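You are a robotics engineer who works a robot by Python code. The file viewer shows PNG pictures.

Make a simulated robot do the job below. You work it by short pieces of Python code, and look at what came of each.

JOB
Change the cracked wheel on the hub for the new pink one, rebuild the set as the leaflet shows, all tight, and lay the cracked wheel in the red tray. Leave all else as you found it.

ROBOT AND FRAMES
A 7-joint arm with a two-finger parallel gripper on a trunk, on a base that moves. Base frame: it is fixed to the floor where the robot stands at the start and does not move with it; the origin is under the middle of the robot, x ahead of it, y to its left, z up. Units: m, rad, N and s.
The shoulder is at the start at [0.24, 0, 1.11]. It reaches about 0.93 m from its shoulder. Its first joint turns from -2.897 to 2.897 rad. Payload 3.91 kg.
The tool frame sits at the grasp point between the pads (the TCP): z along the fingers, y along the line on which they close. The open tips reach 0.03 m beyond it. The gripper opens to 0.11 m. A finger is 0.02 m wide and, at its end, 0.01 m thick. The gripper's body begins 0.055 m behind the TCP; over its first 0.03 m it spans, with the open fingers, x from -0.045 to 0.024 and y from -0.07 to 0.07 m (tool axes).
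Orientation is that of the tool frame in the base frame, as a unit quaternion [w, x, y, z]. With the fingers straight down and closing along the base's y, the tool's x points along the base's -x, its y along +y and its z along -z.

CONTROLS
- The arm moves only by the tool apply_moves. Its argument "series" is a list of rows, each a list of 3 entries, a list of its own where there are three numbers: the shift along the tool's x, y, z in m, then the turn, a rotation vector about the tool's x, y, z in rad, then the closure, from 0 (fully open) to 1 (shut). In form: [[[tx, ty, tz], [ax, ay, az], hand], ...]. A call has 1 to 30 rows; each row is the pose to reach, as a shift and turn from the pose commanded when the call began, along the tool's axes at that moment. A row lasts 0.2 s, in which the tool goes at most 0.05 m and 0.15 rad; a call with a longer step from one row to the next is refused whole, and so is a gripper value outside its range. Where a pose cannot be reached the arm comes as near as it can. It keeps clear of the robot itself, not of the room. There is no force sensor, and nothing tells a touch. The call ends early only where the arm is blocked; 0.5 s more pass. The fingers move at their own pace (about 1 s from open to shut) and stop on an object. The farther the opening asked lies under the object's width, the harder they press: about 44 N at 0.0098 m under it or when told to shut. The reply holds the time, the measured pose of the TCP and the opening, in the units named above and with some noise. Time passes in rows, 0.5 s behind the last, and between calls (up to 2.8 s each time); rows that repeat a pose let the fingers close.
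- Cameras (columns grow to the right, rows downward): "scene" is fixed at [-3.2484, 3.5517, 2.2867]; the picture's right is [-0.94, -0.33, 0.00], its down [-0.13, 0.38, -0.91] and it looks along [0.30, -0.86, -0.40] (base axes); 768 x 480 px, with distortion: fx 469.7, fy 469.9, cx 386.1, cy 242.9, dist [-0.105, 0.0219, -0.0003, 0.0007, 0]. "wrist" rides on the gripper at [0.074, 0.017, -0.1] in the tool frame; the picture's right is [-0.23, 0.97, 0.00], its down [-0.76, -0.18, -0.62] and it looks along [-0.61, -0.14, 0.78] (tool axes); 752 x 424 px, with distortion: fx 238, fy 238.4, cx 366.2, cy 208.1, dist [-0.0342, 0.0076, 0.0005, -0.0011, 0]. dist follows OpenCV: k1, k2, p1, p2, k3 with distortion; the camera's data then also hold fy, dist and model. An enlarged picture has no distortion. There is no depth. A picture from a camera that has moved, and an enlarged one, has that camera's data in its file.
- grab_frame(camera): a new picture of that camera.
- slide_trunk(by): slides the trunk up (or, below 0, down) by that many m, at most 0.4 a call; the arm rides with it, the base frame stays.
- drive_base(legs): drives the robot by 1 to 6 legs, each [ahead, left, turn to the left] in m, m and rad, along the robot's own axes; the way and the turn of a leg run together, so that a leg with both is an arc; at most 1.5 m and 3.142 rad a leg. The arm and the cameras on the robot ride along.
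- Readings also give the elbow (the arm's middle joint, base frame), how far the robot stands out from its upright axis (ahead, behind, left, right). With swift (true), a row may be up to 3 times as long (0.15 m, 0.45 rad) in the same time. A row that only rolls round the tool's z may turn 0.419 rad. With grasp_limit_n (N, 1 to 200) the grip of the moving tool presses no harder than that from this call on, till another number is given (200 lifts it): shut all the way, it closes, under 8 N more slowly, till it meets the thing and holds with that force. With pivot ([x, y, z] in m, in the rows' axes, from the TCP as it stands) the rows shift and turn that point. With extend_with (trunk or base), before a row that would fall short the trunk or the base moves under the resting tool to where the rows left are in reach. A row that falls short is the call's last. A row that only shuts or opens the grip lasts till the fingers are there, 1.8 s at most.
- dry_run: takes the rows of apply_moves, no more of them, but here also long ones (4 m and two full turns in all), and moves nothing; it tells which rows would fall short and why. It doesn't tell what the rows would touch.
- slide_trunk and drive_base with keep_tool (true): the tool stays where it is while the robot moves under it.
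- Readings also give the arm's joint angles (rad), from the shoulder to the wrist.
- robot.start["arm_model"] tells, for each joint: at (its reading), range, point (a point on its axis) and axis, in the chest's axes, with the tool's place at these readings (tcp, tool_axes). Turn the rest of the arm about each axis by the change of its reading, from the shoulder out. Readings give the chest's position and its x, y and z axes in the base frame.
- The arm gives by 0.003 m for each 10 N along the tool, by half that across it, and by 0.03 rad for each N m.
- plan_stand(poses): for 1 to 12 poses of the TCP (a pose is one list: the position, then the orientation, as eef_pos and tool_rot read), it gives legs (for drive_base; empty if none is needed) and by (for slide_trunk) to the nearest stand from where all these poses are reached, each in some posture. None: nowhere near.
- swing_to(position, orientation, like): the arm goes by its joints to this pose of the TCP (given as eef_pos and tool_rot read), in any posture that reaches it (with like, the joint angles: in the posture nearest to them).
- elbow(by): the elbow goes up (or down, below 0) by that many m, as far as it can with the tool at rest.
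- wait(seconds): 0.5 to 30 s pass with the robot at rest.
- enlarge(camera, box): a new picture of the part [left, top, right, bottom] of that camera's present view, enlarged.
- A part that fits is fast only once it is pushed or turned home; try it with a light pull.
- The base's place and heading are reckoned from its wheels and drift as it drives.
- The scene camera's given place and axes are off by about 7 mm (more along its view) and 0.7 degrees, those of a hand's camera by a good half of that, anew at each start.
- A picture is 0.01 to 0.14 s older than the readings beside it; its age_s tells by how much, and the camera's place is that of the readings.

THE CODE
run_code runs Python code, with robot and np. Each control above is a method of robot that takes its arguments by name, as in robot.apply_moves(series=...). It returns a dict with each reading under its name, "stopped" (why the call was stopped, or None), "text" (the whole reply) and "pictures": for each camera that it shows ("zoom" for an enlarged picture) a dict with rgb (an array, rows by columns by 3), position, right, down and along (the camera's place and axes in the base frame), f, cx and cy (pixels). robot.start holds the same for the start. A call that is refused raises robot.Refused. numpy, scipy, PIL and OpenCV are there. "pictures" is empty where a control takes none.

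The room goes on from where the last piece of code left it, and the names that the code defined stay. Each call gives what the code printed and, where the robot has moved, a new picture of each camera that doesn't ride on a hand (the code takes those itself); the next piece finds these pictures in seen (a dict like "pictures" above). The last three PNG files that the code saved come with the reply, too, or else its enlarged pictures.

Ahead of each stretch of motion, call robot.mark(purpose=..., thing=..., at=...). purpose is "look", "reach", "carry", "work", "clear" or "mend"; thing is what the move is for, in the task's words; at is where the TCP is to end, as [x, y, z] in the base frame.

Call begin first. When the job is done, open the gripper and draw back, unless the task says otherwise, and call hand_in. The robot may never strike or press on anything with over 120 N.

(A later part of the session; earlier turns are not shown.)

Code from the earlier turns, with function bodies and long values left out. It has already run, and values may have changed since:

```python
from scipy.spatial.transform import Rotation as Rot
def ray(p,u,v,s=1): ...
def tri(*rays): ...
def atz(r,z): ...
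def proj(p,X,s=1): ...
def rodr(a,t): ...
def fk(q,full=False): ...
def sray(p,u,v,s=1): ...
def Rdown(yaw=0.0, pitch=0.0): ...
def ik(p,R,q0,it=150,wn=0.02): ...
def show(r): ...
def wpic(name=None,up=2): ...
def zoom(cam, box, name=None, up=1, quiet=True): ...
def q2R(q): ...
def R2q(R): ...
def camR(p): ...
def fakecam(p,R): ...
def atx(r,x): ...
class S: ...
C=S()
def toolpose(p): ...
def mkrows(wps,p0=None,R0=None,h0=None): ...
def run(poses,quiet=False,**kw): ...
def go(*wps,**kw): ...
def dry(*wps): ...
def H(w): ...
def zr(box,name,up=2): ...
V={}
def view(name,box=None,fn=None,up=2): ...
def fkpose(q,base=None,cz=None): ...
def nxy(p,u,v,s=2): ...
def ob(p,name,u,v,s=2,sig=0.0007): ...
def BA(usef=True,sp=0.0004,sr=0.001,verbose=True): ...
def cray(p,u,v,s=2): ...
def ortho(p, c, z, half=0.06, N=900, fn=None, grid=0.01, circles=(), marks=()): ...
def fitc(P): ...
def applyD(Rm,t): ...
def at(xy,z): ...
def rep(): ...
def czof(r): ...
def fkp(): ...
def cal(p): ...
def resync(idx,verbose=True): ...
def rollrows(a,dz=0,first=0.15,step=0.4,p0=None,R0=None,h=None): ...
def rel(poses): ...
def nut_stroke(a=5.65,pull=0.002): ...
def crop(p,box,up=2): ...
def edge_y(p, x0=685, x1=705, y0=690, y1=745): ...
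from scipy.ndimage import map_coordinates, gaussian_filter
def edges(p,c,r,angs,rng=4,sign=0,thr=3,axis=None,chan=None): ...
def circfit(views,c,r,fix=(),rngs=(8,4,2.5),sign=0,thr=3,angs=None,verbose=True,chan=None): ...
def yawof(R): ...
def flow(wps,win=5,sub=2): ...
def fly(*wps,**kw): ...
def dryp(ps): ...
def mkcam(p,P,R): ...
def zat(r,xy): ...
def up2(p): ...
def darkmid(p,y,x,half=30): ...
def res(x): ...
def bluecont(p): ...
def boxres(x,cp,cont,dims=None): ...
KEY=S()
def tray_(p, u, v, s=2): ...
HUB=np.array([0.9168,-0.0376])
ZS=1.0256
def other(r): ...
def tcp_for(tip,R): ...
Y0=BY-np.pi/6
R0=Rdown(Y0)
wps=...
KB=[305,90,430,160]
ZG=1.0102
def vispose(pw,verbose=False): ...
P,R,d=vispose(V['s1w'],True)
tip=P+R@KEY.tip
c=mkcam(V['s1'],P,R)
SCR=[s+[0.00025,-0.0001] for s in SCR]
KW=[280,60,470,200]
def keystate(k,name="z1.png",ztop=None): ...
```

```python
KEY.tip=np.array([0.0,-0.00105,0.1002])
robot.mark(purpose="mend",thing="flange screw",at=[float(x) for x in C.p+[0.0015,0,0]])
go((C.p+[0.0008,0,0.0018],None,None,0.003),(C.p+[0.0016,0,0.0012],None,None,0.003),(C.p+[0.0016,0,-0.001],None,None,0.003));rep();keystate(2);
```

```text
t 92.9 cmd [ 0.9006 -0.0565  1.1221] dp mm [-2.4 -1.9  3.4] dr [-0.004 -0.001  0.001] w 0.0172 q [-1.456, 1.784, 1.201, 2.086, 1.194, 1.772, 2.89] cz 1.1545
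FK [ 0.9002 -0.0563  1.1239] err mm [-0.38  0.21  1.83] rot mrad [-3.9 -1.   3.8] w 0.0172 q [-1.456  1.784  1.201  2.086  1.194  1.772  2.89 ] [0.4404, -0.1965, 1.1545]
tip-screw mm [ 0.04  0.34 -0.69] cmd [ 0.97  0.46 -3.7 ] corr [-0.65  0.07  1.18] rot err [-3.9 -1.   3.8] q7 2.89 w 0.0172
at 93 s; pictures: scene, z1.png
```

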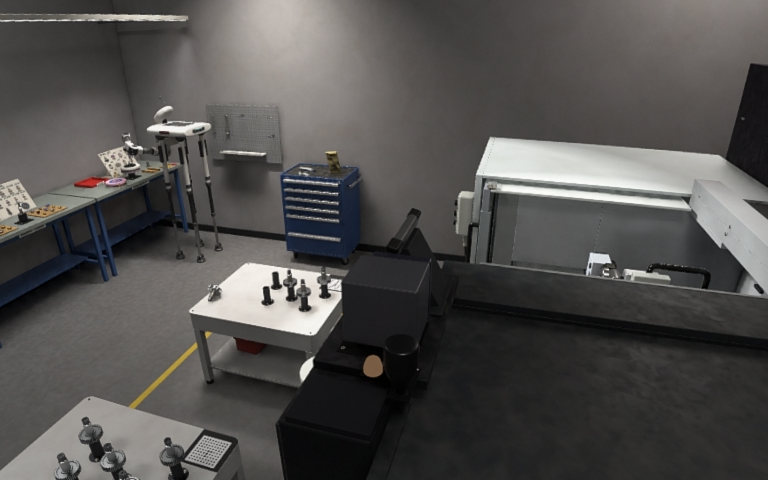

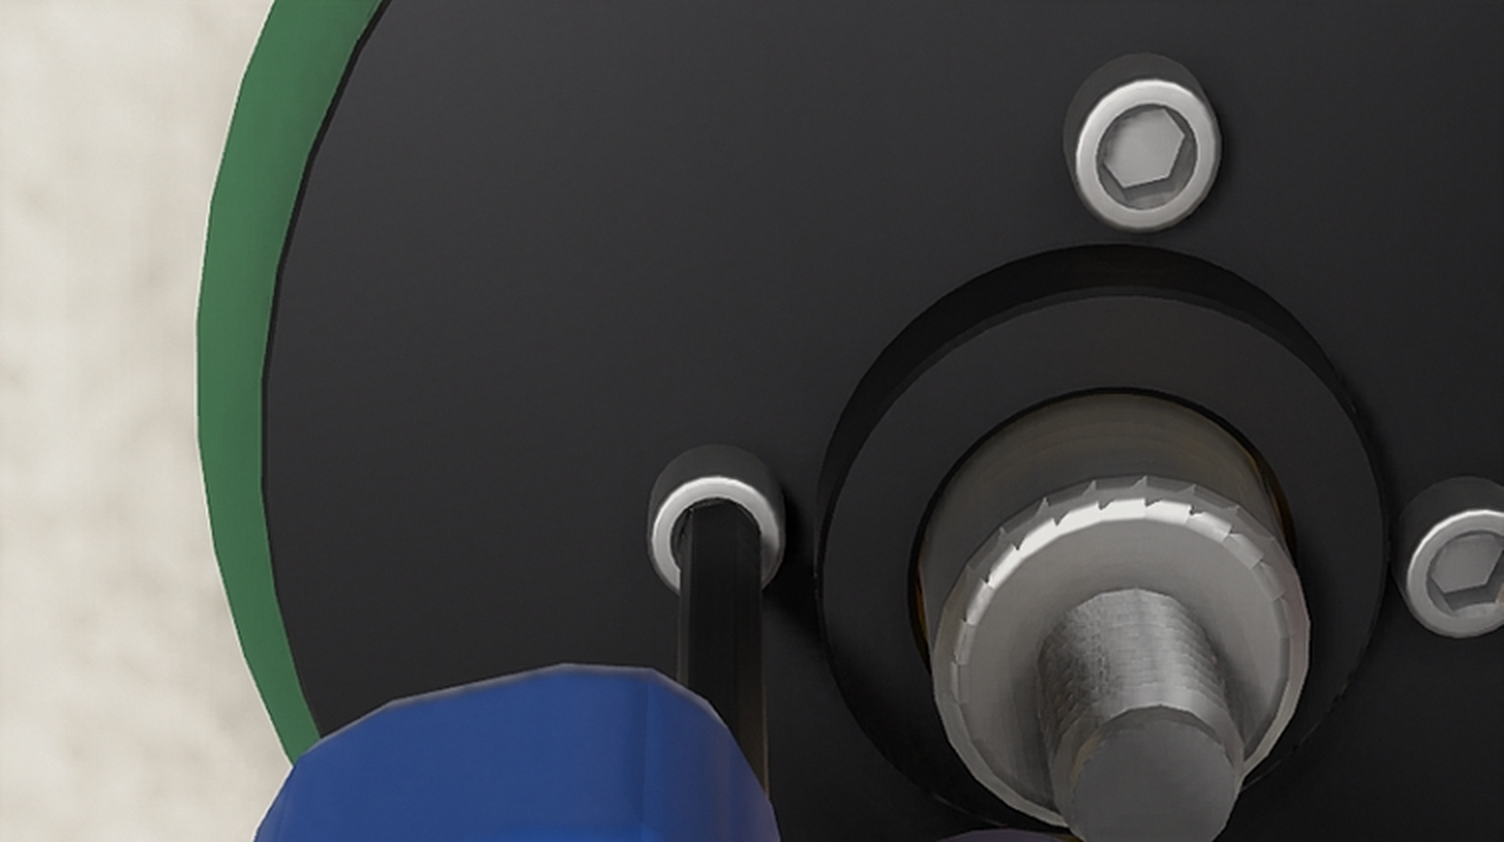

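```python
def keypose(tip,yaw): 
    R=Rdown(yaw);return tcp_for(tip,R),R
tipc=C.p+C.R@KEY.tip+[-0.0004,-0.0004,0]
robot.mark(purpose="work",thing="flange screw",at=[float(x) for x in C.p])
run([keypose(tipc,Y0+a)+(1.0,) for a in (-0.06,0.0,0.06,0.12)]);rep();keystate(2);
```

```text
t 94.1 cmd [ 0.9001 -0.0569  1.1221] dp mm [-1.2 -1.6 -0.5] dr [-0.001  0.004 -0.002] w 0.0172 q [-1.463, 1.806, 1.218, 2.087, 1.182, 1.751, 2.78] cz 1.1543
FK [ 0.8998 -0.0565  1.1219] err mm [-0.31  0.32 -0.23] rot mrad [-2.4  4.8  1.5] w 0.0172 q [-1.463  1.806  1.218  2.087  1.182  1.751  2.78 ] [0.441, -0.1964, 1.1543]
tip-screw mm [ 0.21 -0.03 -3.3 ] cmd [ 0.57  0.06 -3.7 ] corr [ 0.43 -0.17  0.62] rot err [-2.4  4.8  1.5] q7 2.78 w 0.0172
at 94 s; pictures: scene, z1.png
```

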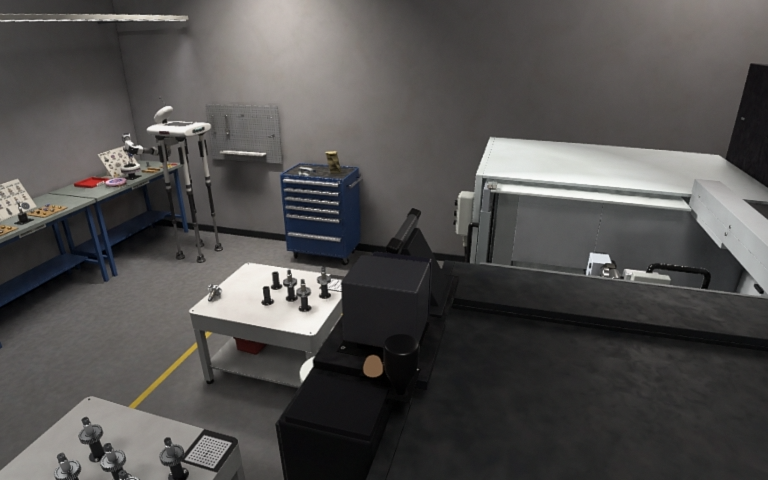

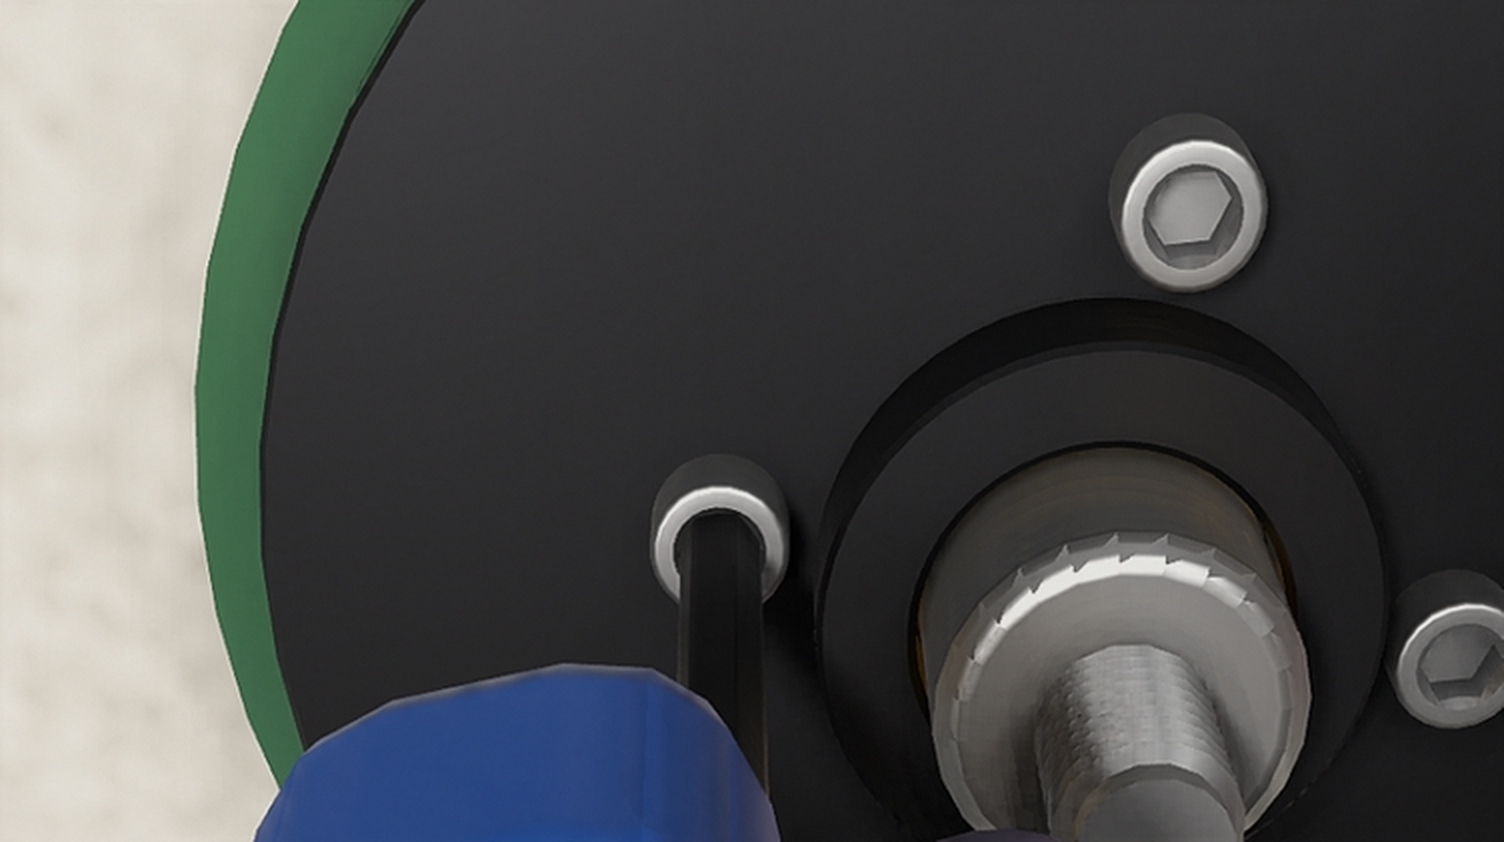

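```python
KEY.yaw=Y0+0.12
def keyrows(xy,z0,z1,y0,y1,step=0.4):
    n=max(1,int(np.ceil(abs(y1-y0)/step-1e-9)))
    return [keypose(at(xy,z0+(z1-z0)*i/n),y0+(y1-y0)*i/n)+(1.0,) for i in range(1,n+1)]
OFF=np.array([0.0002,0.0])
run(keyrows(SCR[2]+OFF,ZS-0.0045,ZS-0.0045,KEY.yaw,KEY.yaw+0.5,0.125));KEY.yaw+=0.5;keystate(2);
```

```text
t 95.2 cmd [ 0.8992 -0.0569  1.1213] dp mm [-0.5 -1.5  1.5] dr [-0.002 -0.002  0.004] w 0.0172 q [-1.496, 1.883, 1.258, 2.094, 1.143, 1.669, 2.309] cz 1.1561
tip-screw mm [ 0.25  0.07 -3.2 ] cmd [ 0.2  0.  -4.5] corr [-0.07 -0.13 -0.05] rot err [-1.7 -1.3  4.7] q7 2.309 w 0.0172
at 95 s; pictures: scene, z1.png
```

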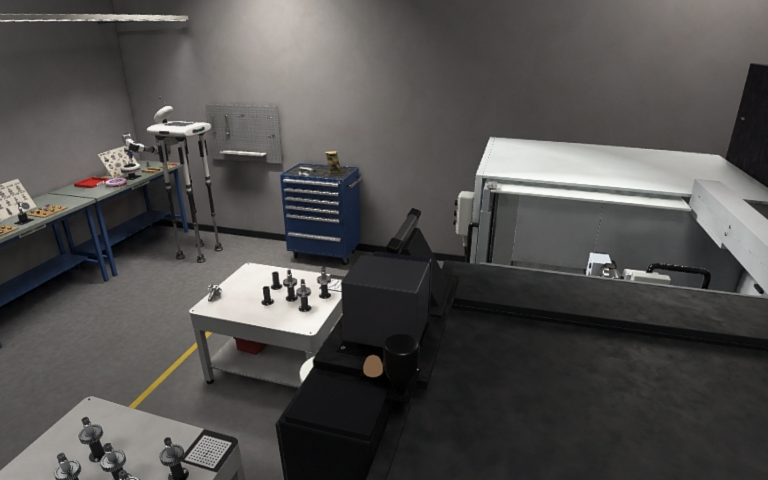

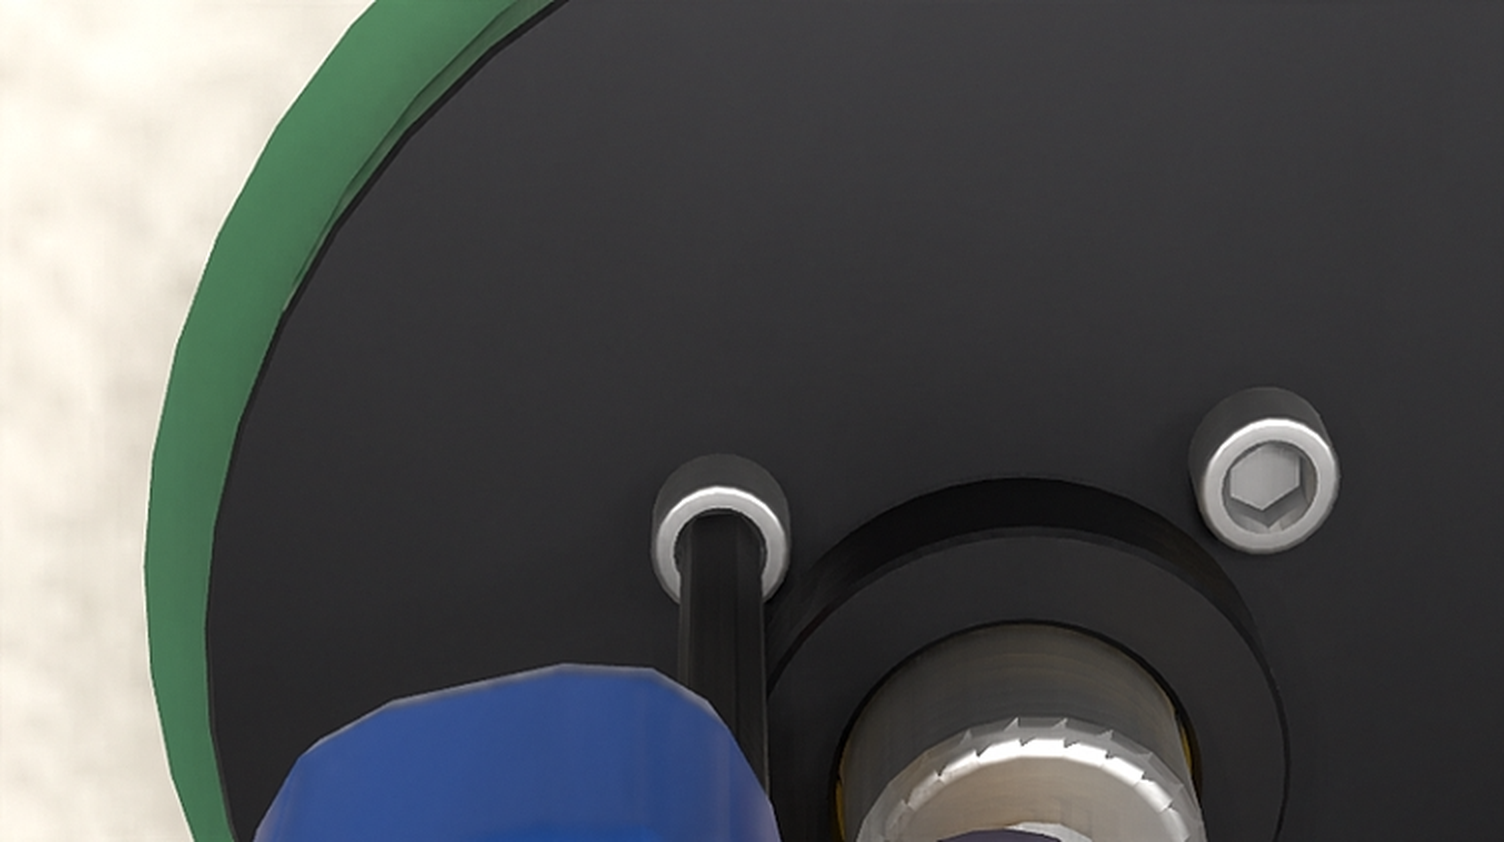

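```python
Y1=Y0+5.76
try: run(keyrows(SCR[2]+OFF,ZS-0.0045,ZS-0.0036,KEY.yaw,Y1))
except robot.Refused as e: print("refused",e)
else: KEY.yaw=Y1
keystate(2);
```

```text
t 98.3 cmd [ 0.9002 -0.0573  1.1222] dp mm [-0.5 -2.3  0.8] dr [-0.001  0.003  0.003] w 0.0172 q [-1.51, 1.95, 1.293, 2.093, 1.107, 1.611, -2.803] cz 1.1574
tip-screw mm [-0.09 -0.5  -2.52] cmd [ 0.2  0.  -3.6] corr [ 0.48 -0.48 -0.22] rot err [3.2 2.7 1. ] q7 -2.803 w 0.0172
at 98 s; pictures: scene, z1.png
```

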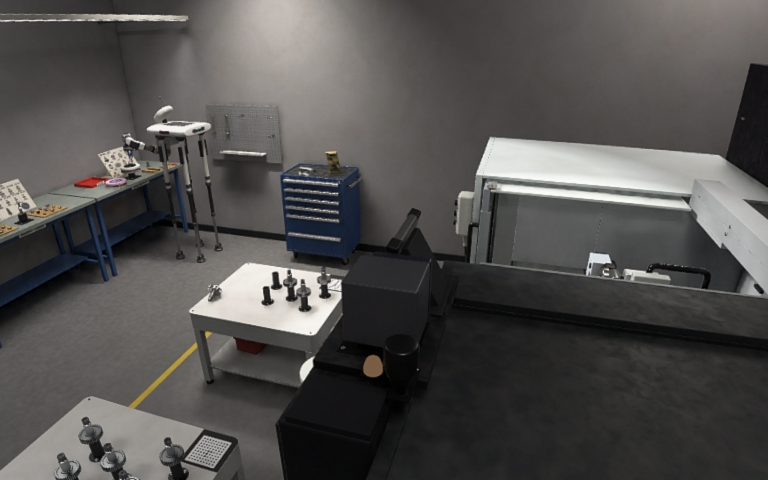

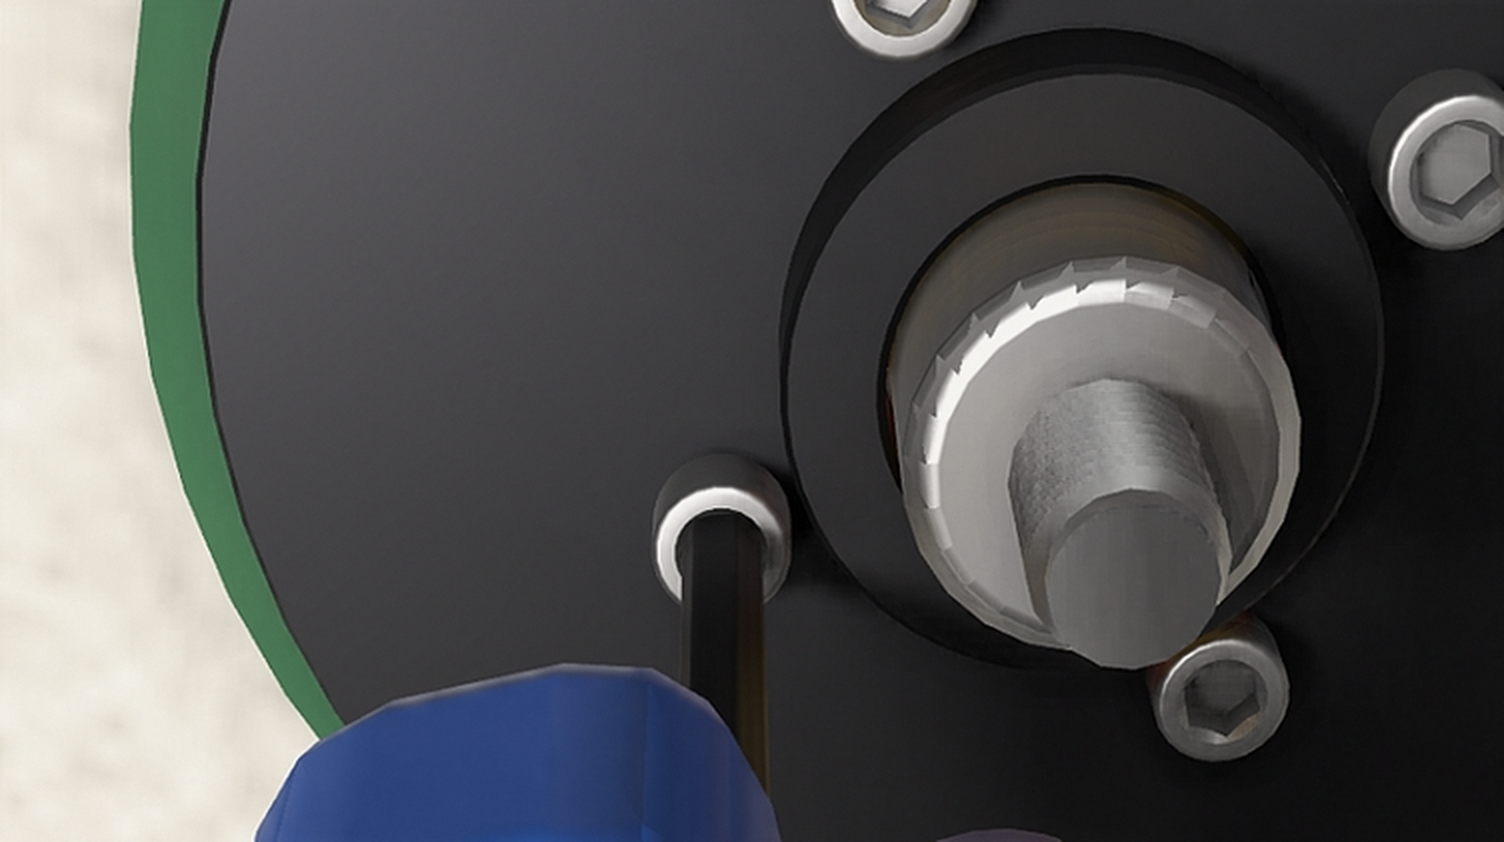

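```python
ST=[dict(turn=0.0) for k in range(4)];ST[2]['turn']=5.7
def ztop(k): return ZS+ST[k]['turn']/2/np.pi*0.001
YA=Y1-5.236-0.07
ps=[keypose(at(SCR[2]+OFF,ztop(2)+z),KEY.yaw)+(1.0,) for z in (0.0,0.003)]+keyrows(SCR[2]+OFF,ztop(2)+0.003,ztop(2)+0.0015,KEY.yaw,YA,0.41)
run(ps);KEY.yaw=YA;keystate(2,ztop=ztop(2));
```

```text
t 101.8 cmd [ 0.8993 -0.0569  1.1282] dp mm [-0.4 -1.6  0.3] dr [0.    0.002 0.002] w 0.0172 q [-1.463, 1.812, 1.204, 2.082, 1.175, 1.761, 2.443] cz 1.1538
tip-screw mm [0.04 0.67 1.03] cmd [0.2 0.  1.5] corr [ 0.16 -0.04  0.01] rot err [1.4 1.8 4.5] q7 2.443 w 0.0172
at 102 s; pictures: scene, z1.png
```

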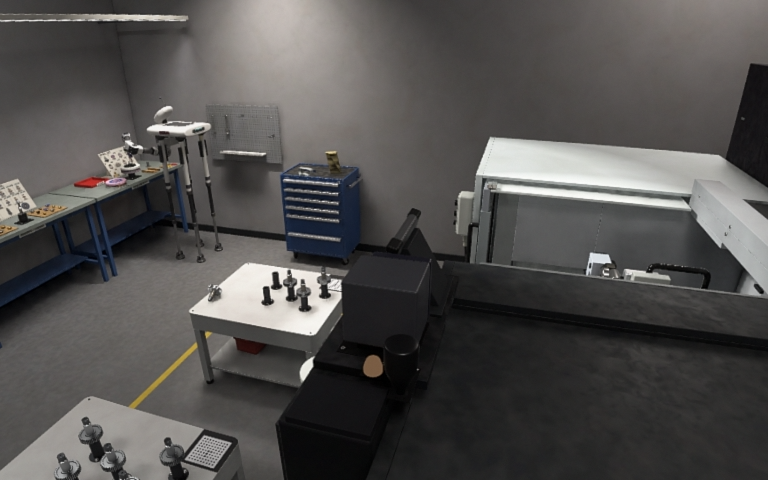

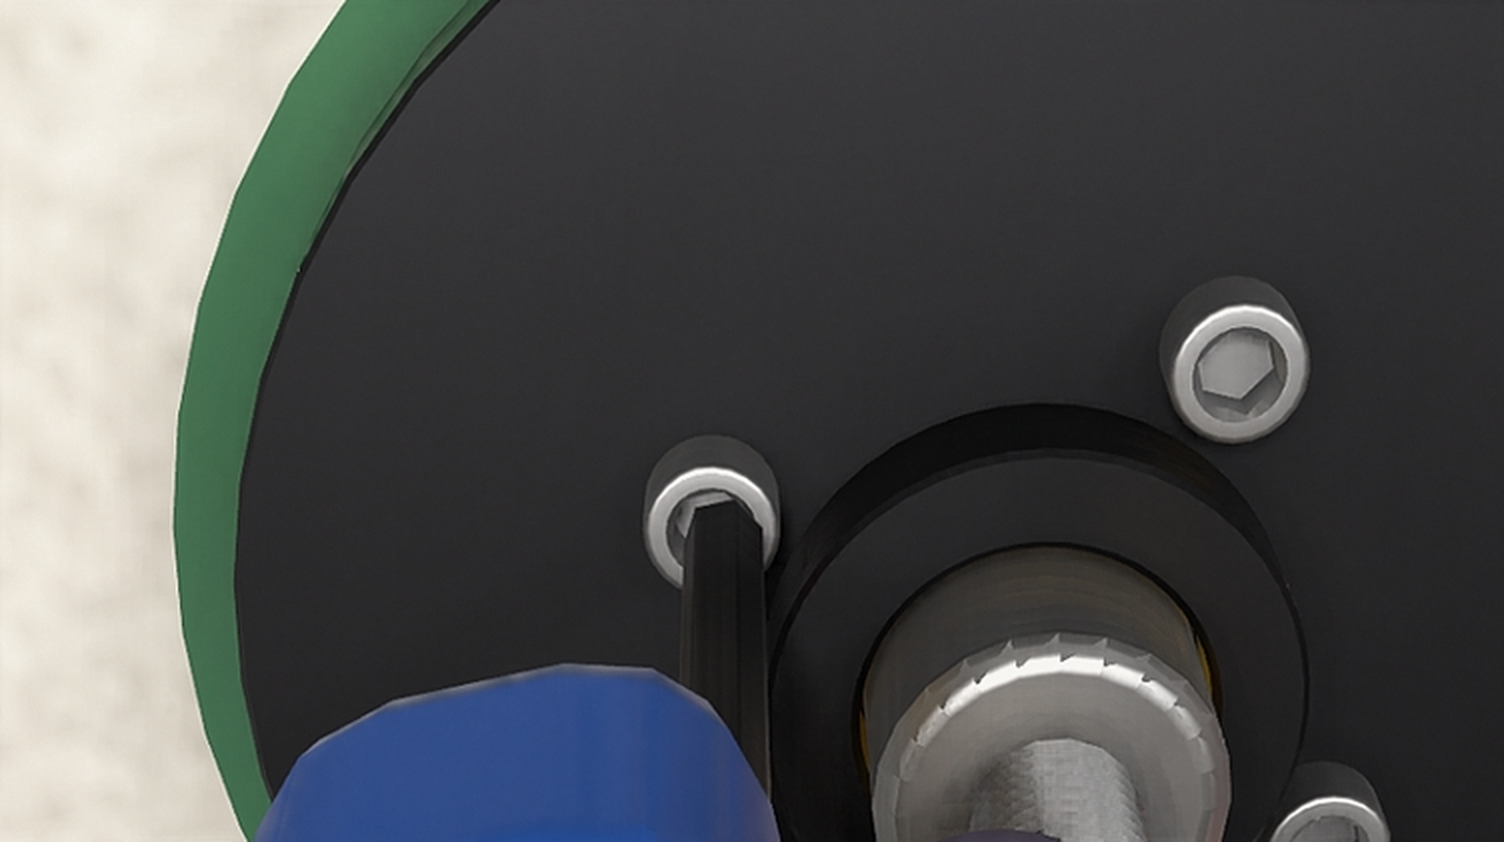

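```python
def shaft_y(pz):
    # lateral place of the shaft in the tool frame, from its two edges just above the tip
    g=gaussian_filter(up2(pz).astype(float).mean(2),1.0)
    return g
KEY.tip=np.array([0.0,-0.00085,0.1002])
def seat(k,e,dirn=1,name="z1.png",gain=1.0):
    tipc=C.p+C.R@KEY.tip;xy=tipc[:2]-gain*e[:2];z=ztop(k)
    ps=[keypose(at(xy,z+dz),KEY.yaw+dirn*dy)+(1.0,) for dz,dy in [(-0.0005,0),(-0.0025,0.03),(-0.004,0.08),(-0.0047,0.14),(-0.0047,0.2)]]
    run(ps,quiet=True);KEY.yaw+=dirn*0.2;KEY.xy=xy
    return keystate(k,name,ztop(k))
e,cm,P,R=keystate(2,None,ztop(2))
e,cm,P,R=seat(2,e)
```

```text
tip-screw mm [0.04 0.86 1.07] cmd [0.2 0.2 1.5] corr [ 0.16 -0.05  0.04] rot err [1.4 1.8 4.5] q7 2.443 w 0.0172
tip-screw mm [ 0.29  0.04 -3.4 ] cmd [ 0.16 -0.66 -4.7 ] corr [ 0.17 -0.32  0.14] rot err [ 3.7  1.7 -0.1] q7 2.26 w 0.0172
at 103 s; pictures: scene, z1.png
```

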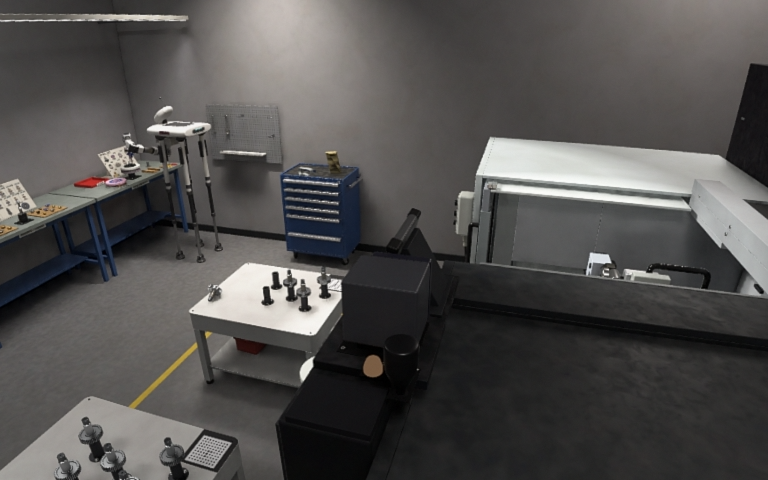

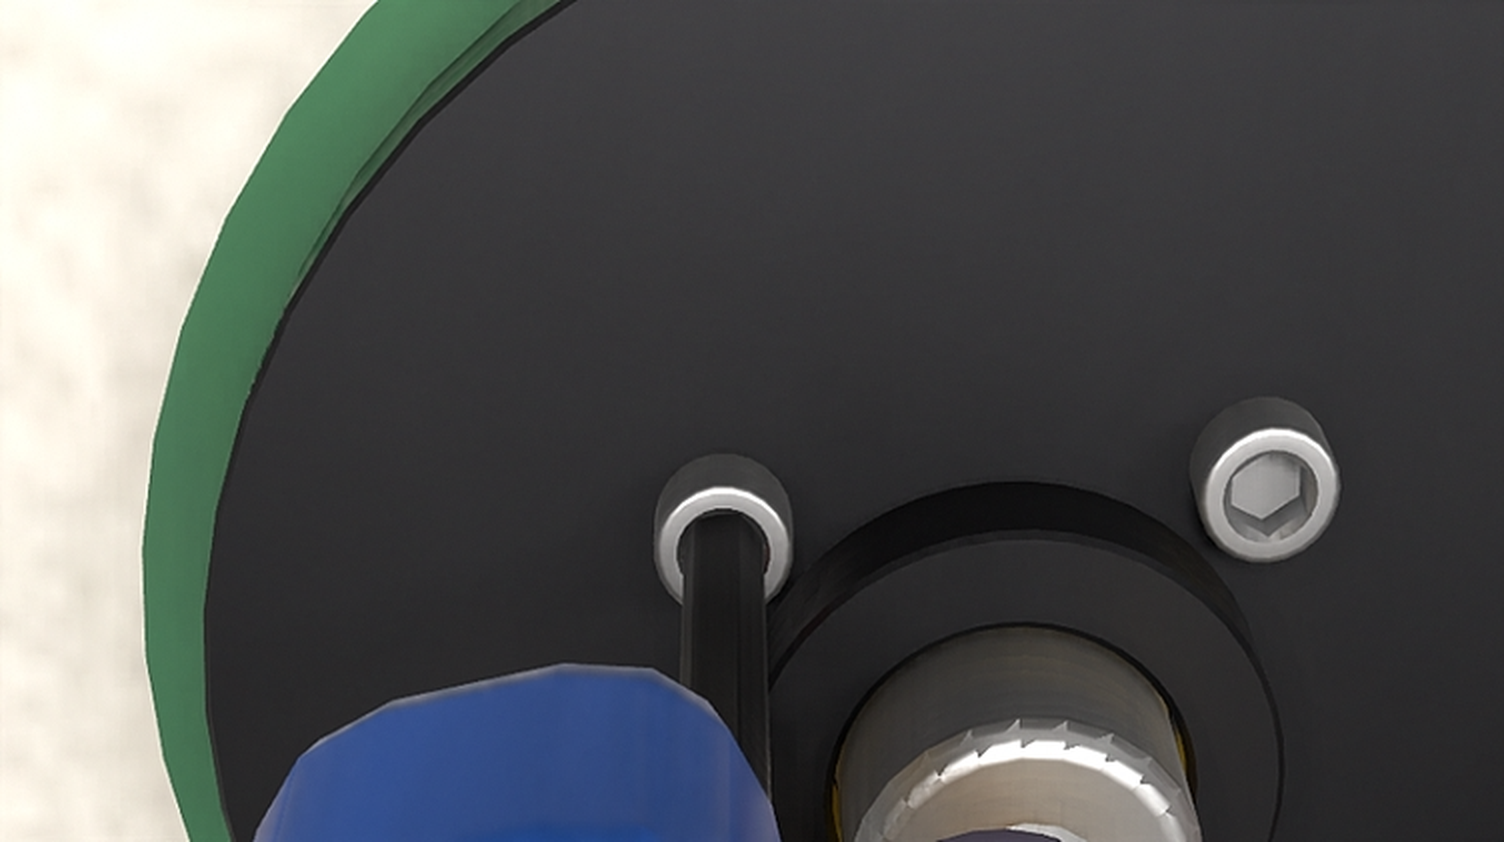

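```python
def turn_out(k,a=None):
    y1=Y1 if a is None else KEY.yaw+a
    xy=0.5*(KEY.xy+SCR[k]+OFF);z=ztop(k);da=y1-KEY.yaw
    run(keyrows(xy,z-0.0045,z-0.0045+da/2/np.pi*0.001,KEY.yaw,y1,0.41),quiet=True)
    ST[k]['turn']+=da+0.13;KEY.yaw=y1
    e,cm,P,R=keystate(k,"z2.png");print("  screw",k,"turns",round(ST[k]['turn']/2/np.pi,2),"risen mm",round(e[2]*1000+3.35,2));return e
def reindex(k,back=5.236):
    ya=KEY.yaw-back-0.07;xy=SCR[k]+OFF+[0,-0.0004]
    ps=[keypose(at(xy,ztop(k)+z),KEY.yaw)+(1.0,) for z in (0.0,0.003)]+keyrows(xy,ztop(k)+0.003,ztop(k)+0.0015,KEY.yaw,ya,0.41)
    run(ps,quiet=True);KEY.yaw=ya
    return keystate(k,"z3.png",ztop(k))[0]
e=turn_out(2)
for i in range(2):
    e=reindex(2);e=seat(2,e)[0]
    if e[2]>-0.0025: print("not seated");break
    e=turn_out(2)
```

```text
tip-screw mm [-0.04 -0.38 -1.77] cmd [ 0.18 -0.33 -2.78] corr [ 0.23 -0.    0.23] rot err [ 1.6 -4.9 -0.7] q7 -2.798 w 0.0172
  screw 2 turns 1.74 risen mm 1.58
tip-screw mm [0.18 0.39 2.12] cmd [ 0.2 -0.4  1.5] corr [ 0.09  0.84 -0.31] rot err [ 1.4 -3.3  0.6] q7 2.435 w 0.0172
tip-screw mm [ 0.19 -0.03 -3.41] cmd [ 0.02 -0.79 -4.7 ] corr [-0.3   0.22  0.13] rot err [ 3.7 -2.8 -2.4] q7 2.246 w 0.0172
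tip-screw mm [-0.09 -0.41 -0.83] cmd [ 0.11 -0.4  -1.95] corr [0.64 0.06 1.06] rot err [ 4.3  2.2 -0.9] q7 -2.813 w 0.0172
  screw 2 turns 2.57 risen mm 2.52
tip-screw mm [0.56 0.05 2.04] cmd [ 0.2 -0.4  1.5] corr [-0.11  0.3  -0.39] rot err [ 0.9 -3.2  3.3] q7 2.447 w 0.0172
tip-screw mm [ 0.34 -0.31 -2.81] cmd [-0.36 -0.45 -4.7 ] corr [ 0.73  0.23 -0.11] rot err [ 2.2 -5.7 -2.3] q7 2.264 w 0.0172
tip-screw mm [-0.28 -0.49 -0.  ] cmd [-0.08 -0.22 -1.11] corr [-0.26  0.17 -0.5 ] rot err [ 2.  -3.2 -3.9] q7 -2.798 w 0.0172
  screw 2 turns 3.41 risen mm 3.35
at 122 s; pictures: scene, z3.png, z1.png, z2.png
```

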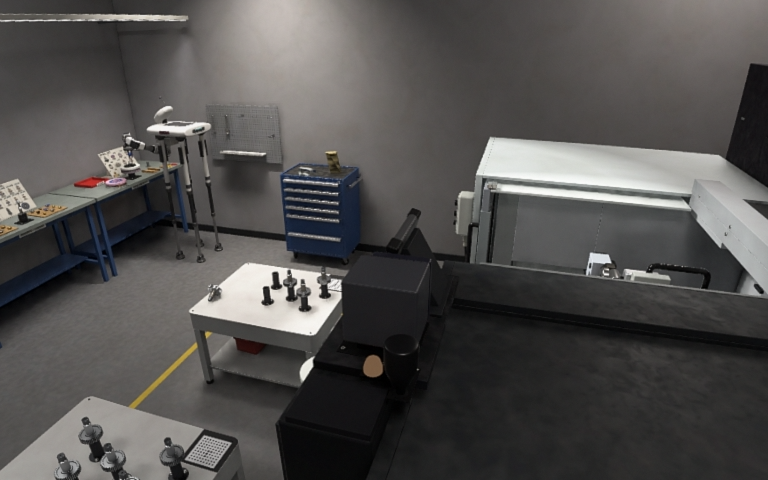

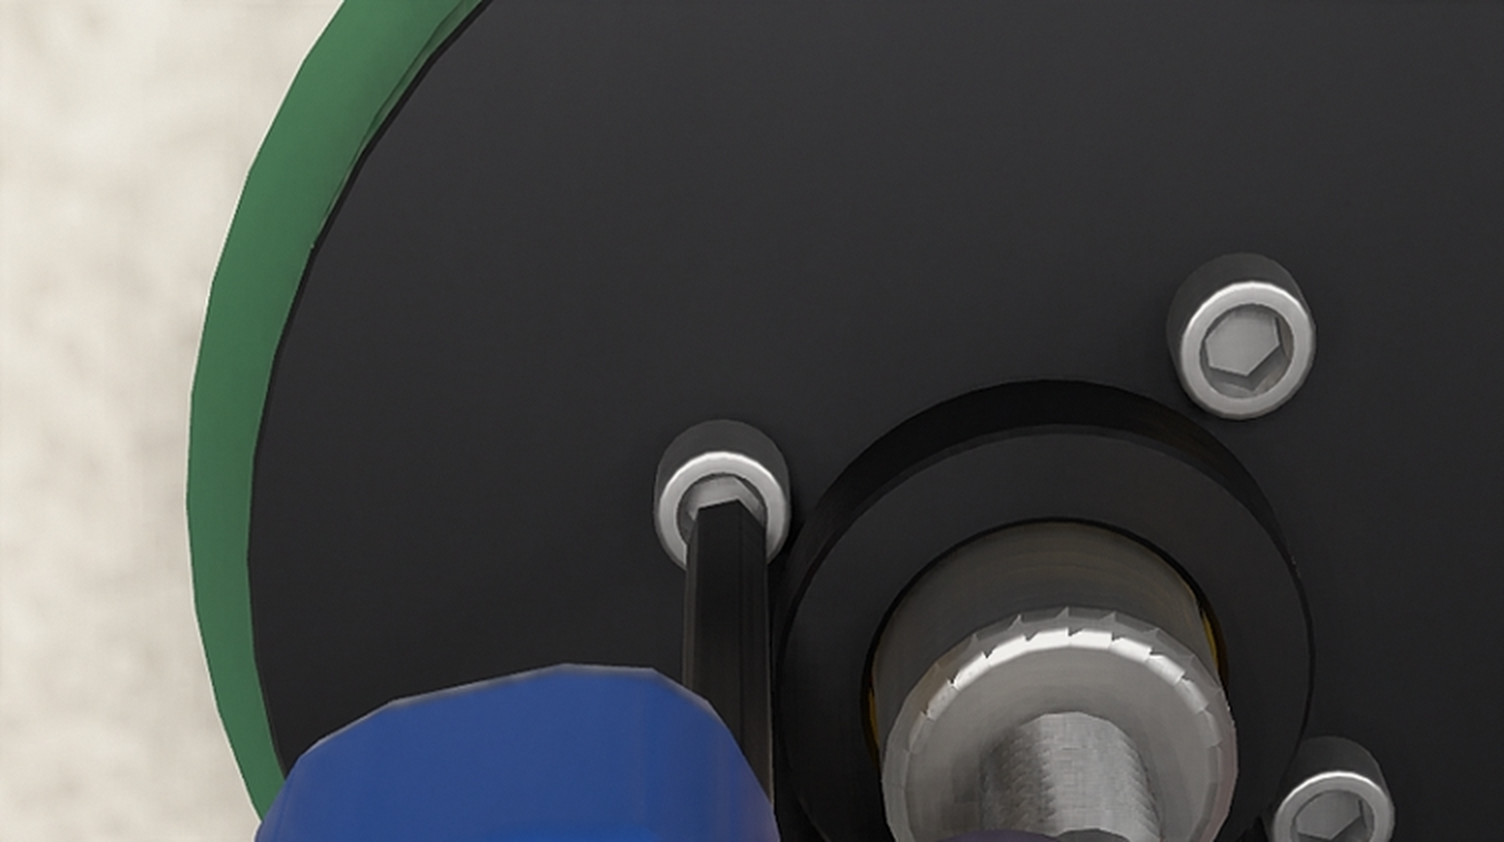

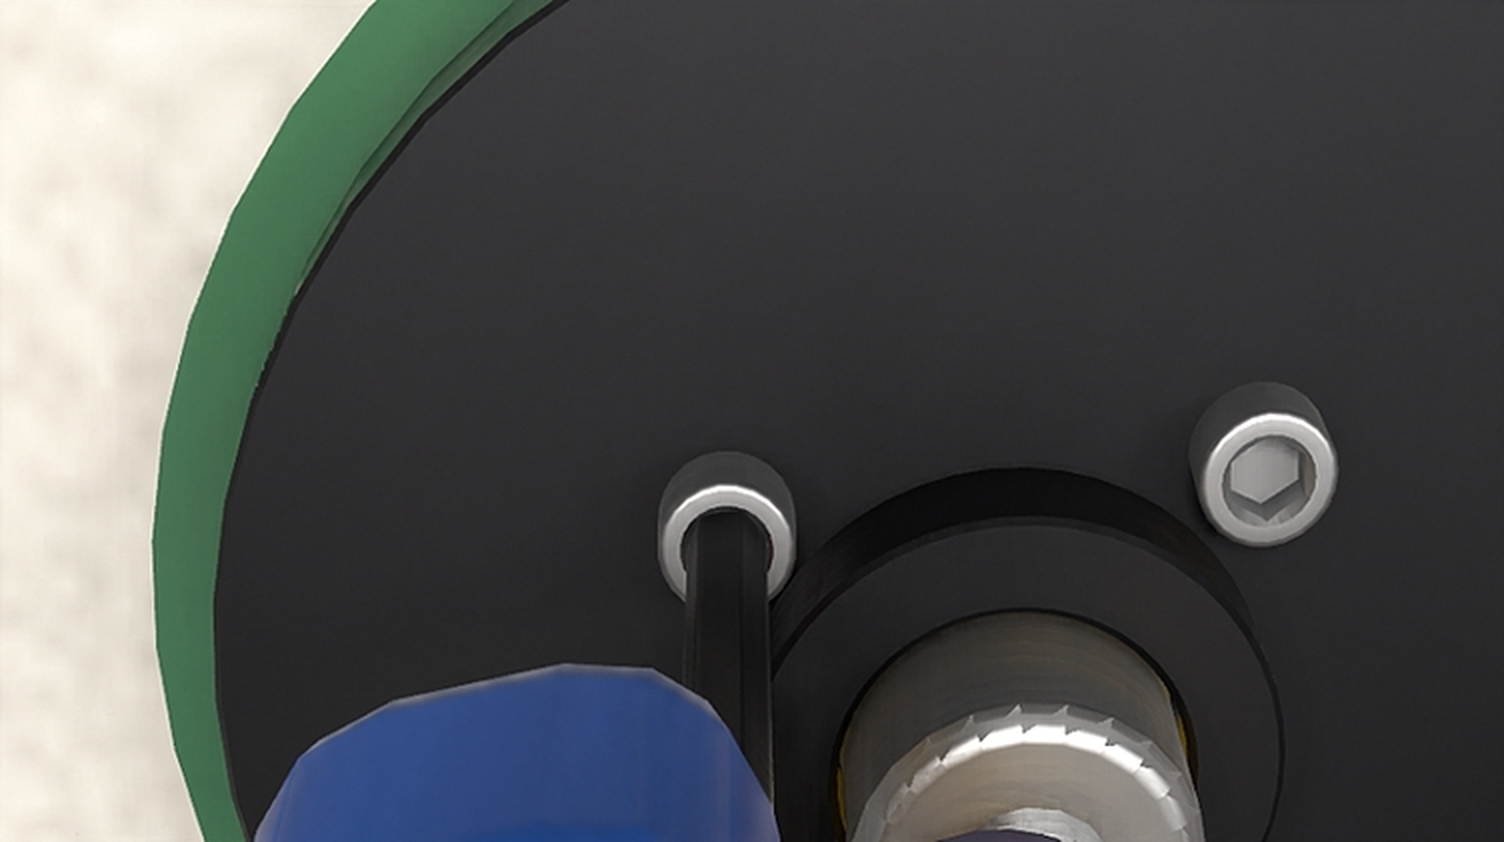

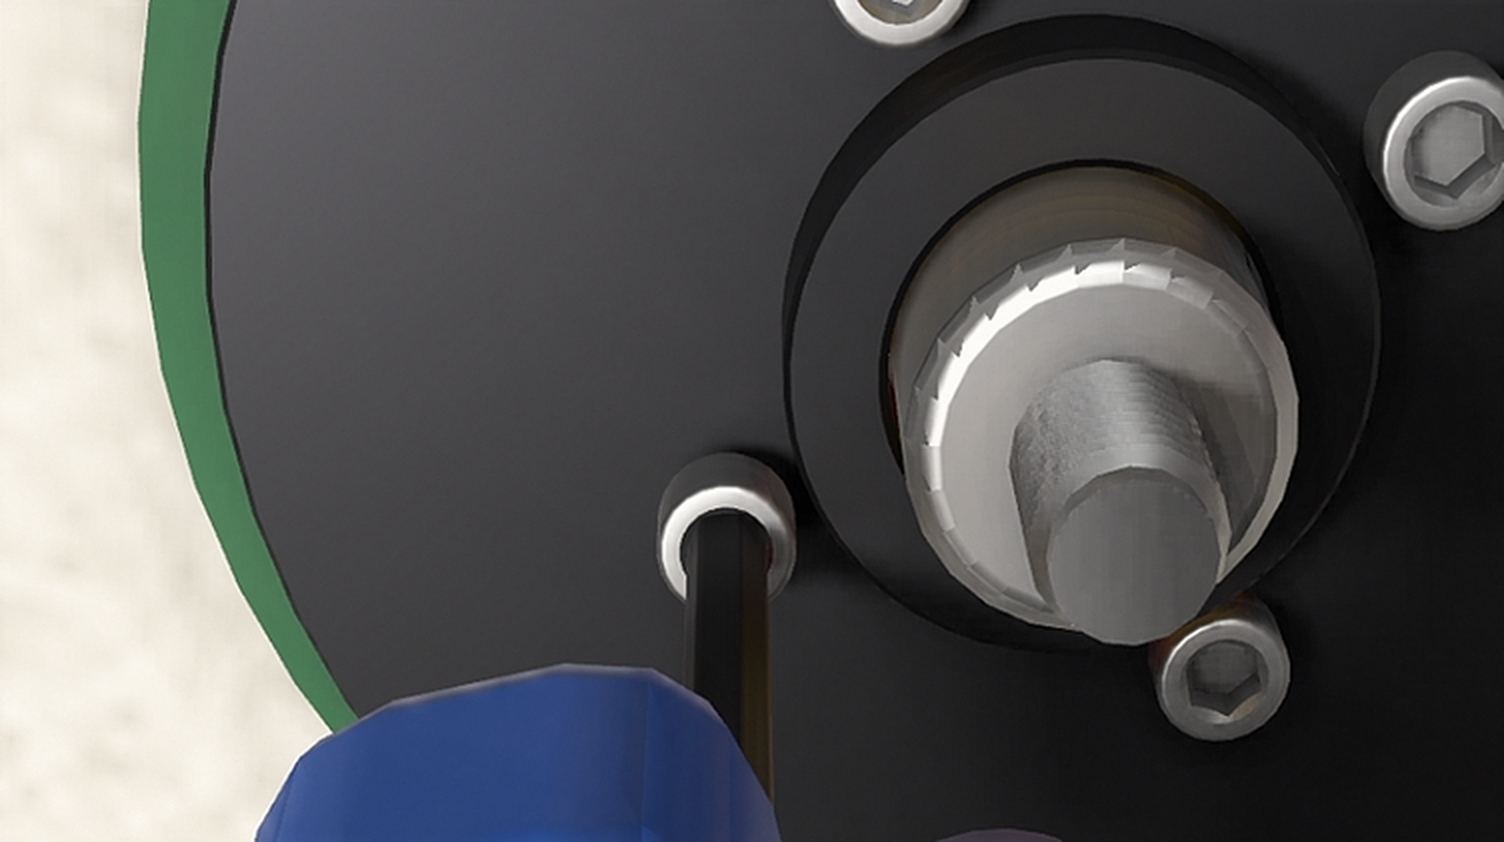

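```python
KEY.tip=np.array([0.0001,-0.0005,0.1002])
def seat2(k,e,dirn=1):
    e,cm,P,R=seat(k,e,dirn)
    if e[2]<-0.0025:
        d=R.T@np.r_[e[:2],0];KEY.tip[:2]-=0.6*d[:2]
    return e
for i in range(2):
    e=reindex(2);e=seat2(2,e)
    if e[2]>-0.0025: print("not seated");break
    e=turn_out(2)
    if e[2]*1000+3.35<ST[2]['turn']/2/np.pi-0.45: print("free");break
print(KEY.tip)
```

```text
tip-screw mm [0.4  0.34 2.2 ] cmd [ 0.2 -0.4  1.5] corr [ 0.46  0.23 -0.77] rot err [-0.2 -3.2 -2. ] q7 2.461 w 0.0172
tip-screw mm [ 0.04  0.13 -3.26] cmd [-0.2  -0.74 -4.7 ] corr [0.62 0.33 0.41] rot err [-0.5 -0.3 -1.6] q7 2.269 w 0.0172
tip-screw mm [-0.27  0.19  0.57] cmd [-0.   -0.37 -0.28] corr [ 0.32 -0.19 -0.14] rot err [-3.8  1.3  3.9] q7 -2.805 w 0.0172
  screw 2 turns 4.24 risen mm 3.92
tip-screw mm [-0.46 -0.66  2.24] cmd [ 0.2 -0.4  1.5] corr [-0.14  0.29  0.29] rot err [-0.1  1.4  4.1] q7 2.445 w 0.0172
tip-screw mm [ 0.06  0.13 -0.95] cmd [ 0.66  0.26 -4.7 ] corr [-0.05  0.11  0.89] rot err [-6.8  0.4 -3.9] q7 2.269 w 0.0172
not seated
[ 0.0001 -0.0006  0.1002]
at 135 s; pictures: scene, z2.png, z3.png, z1.png
```

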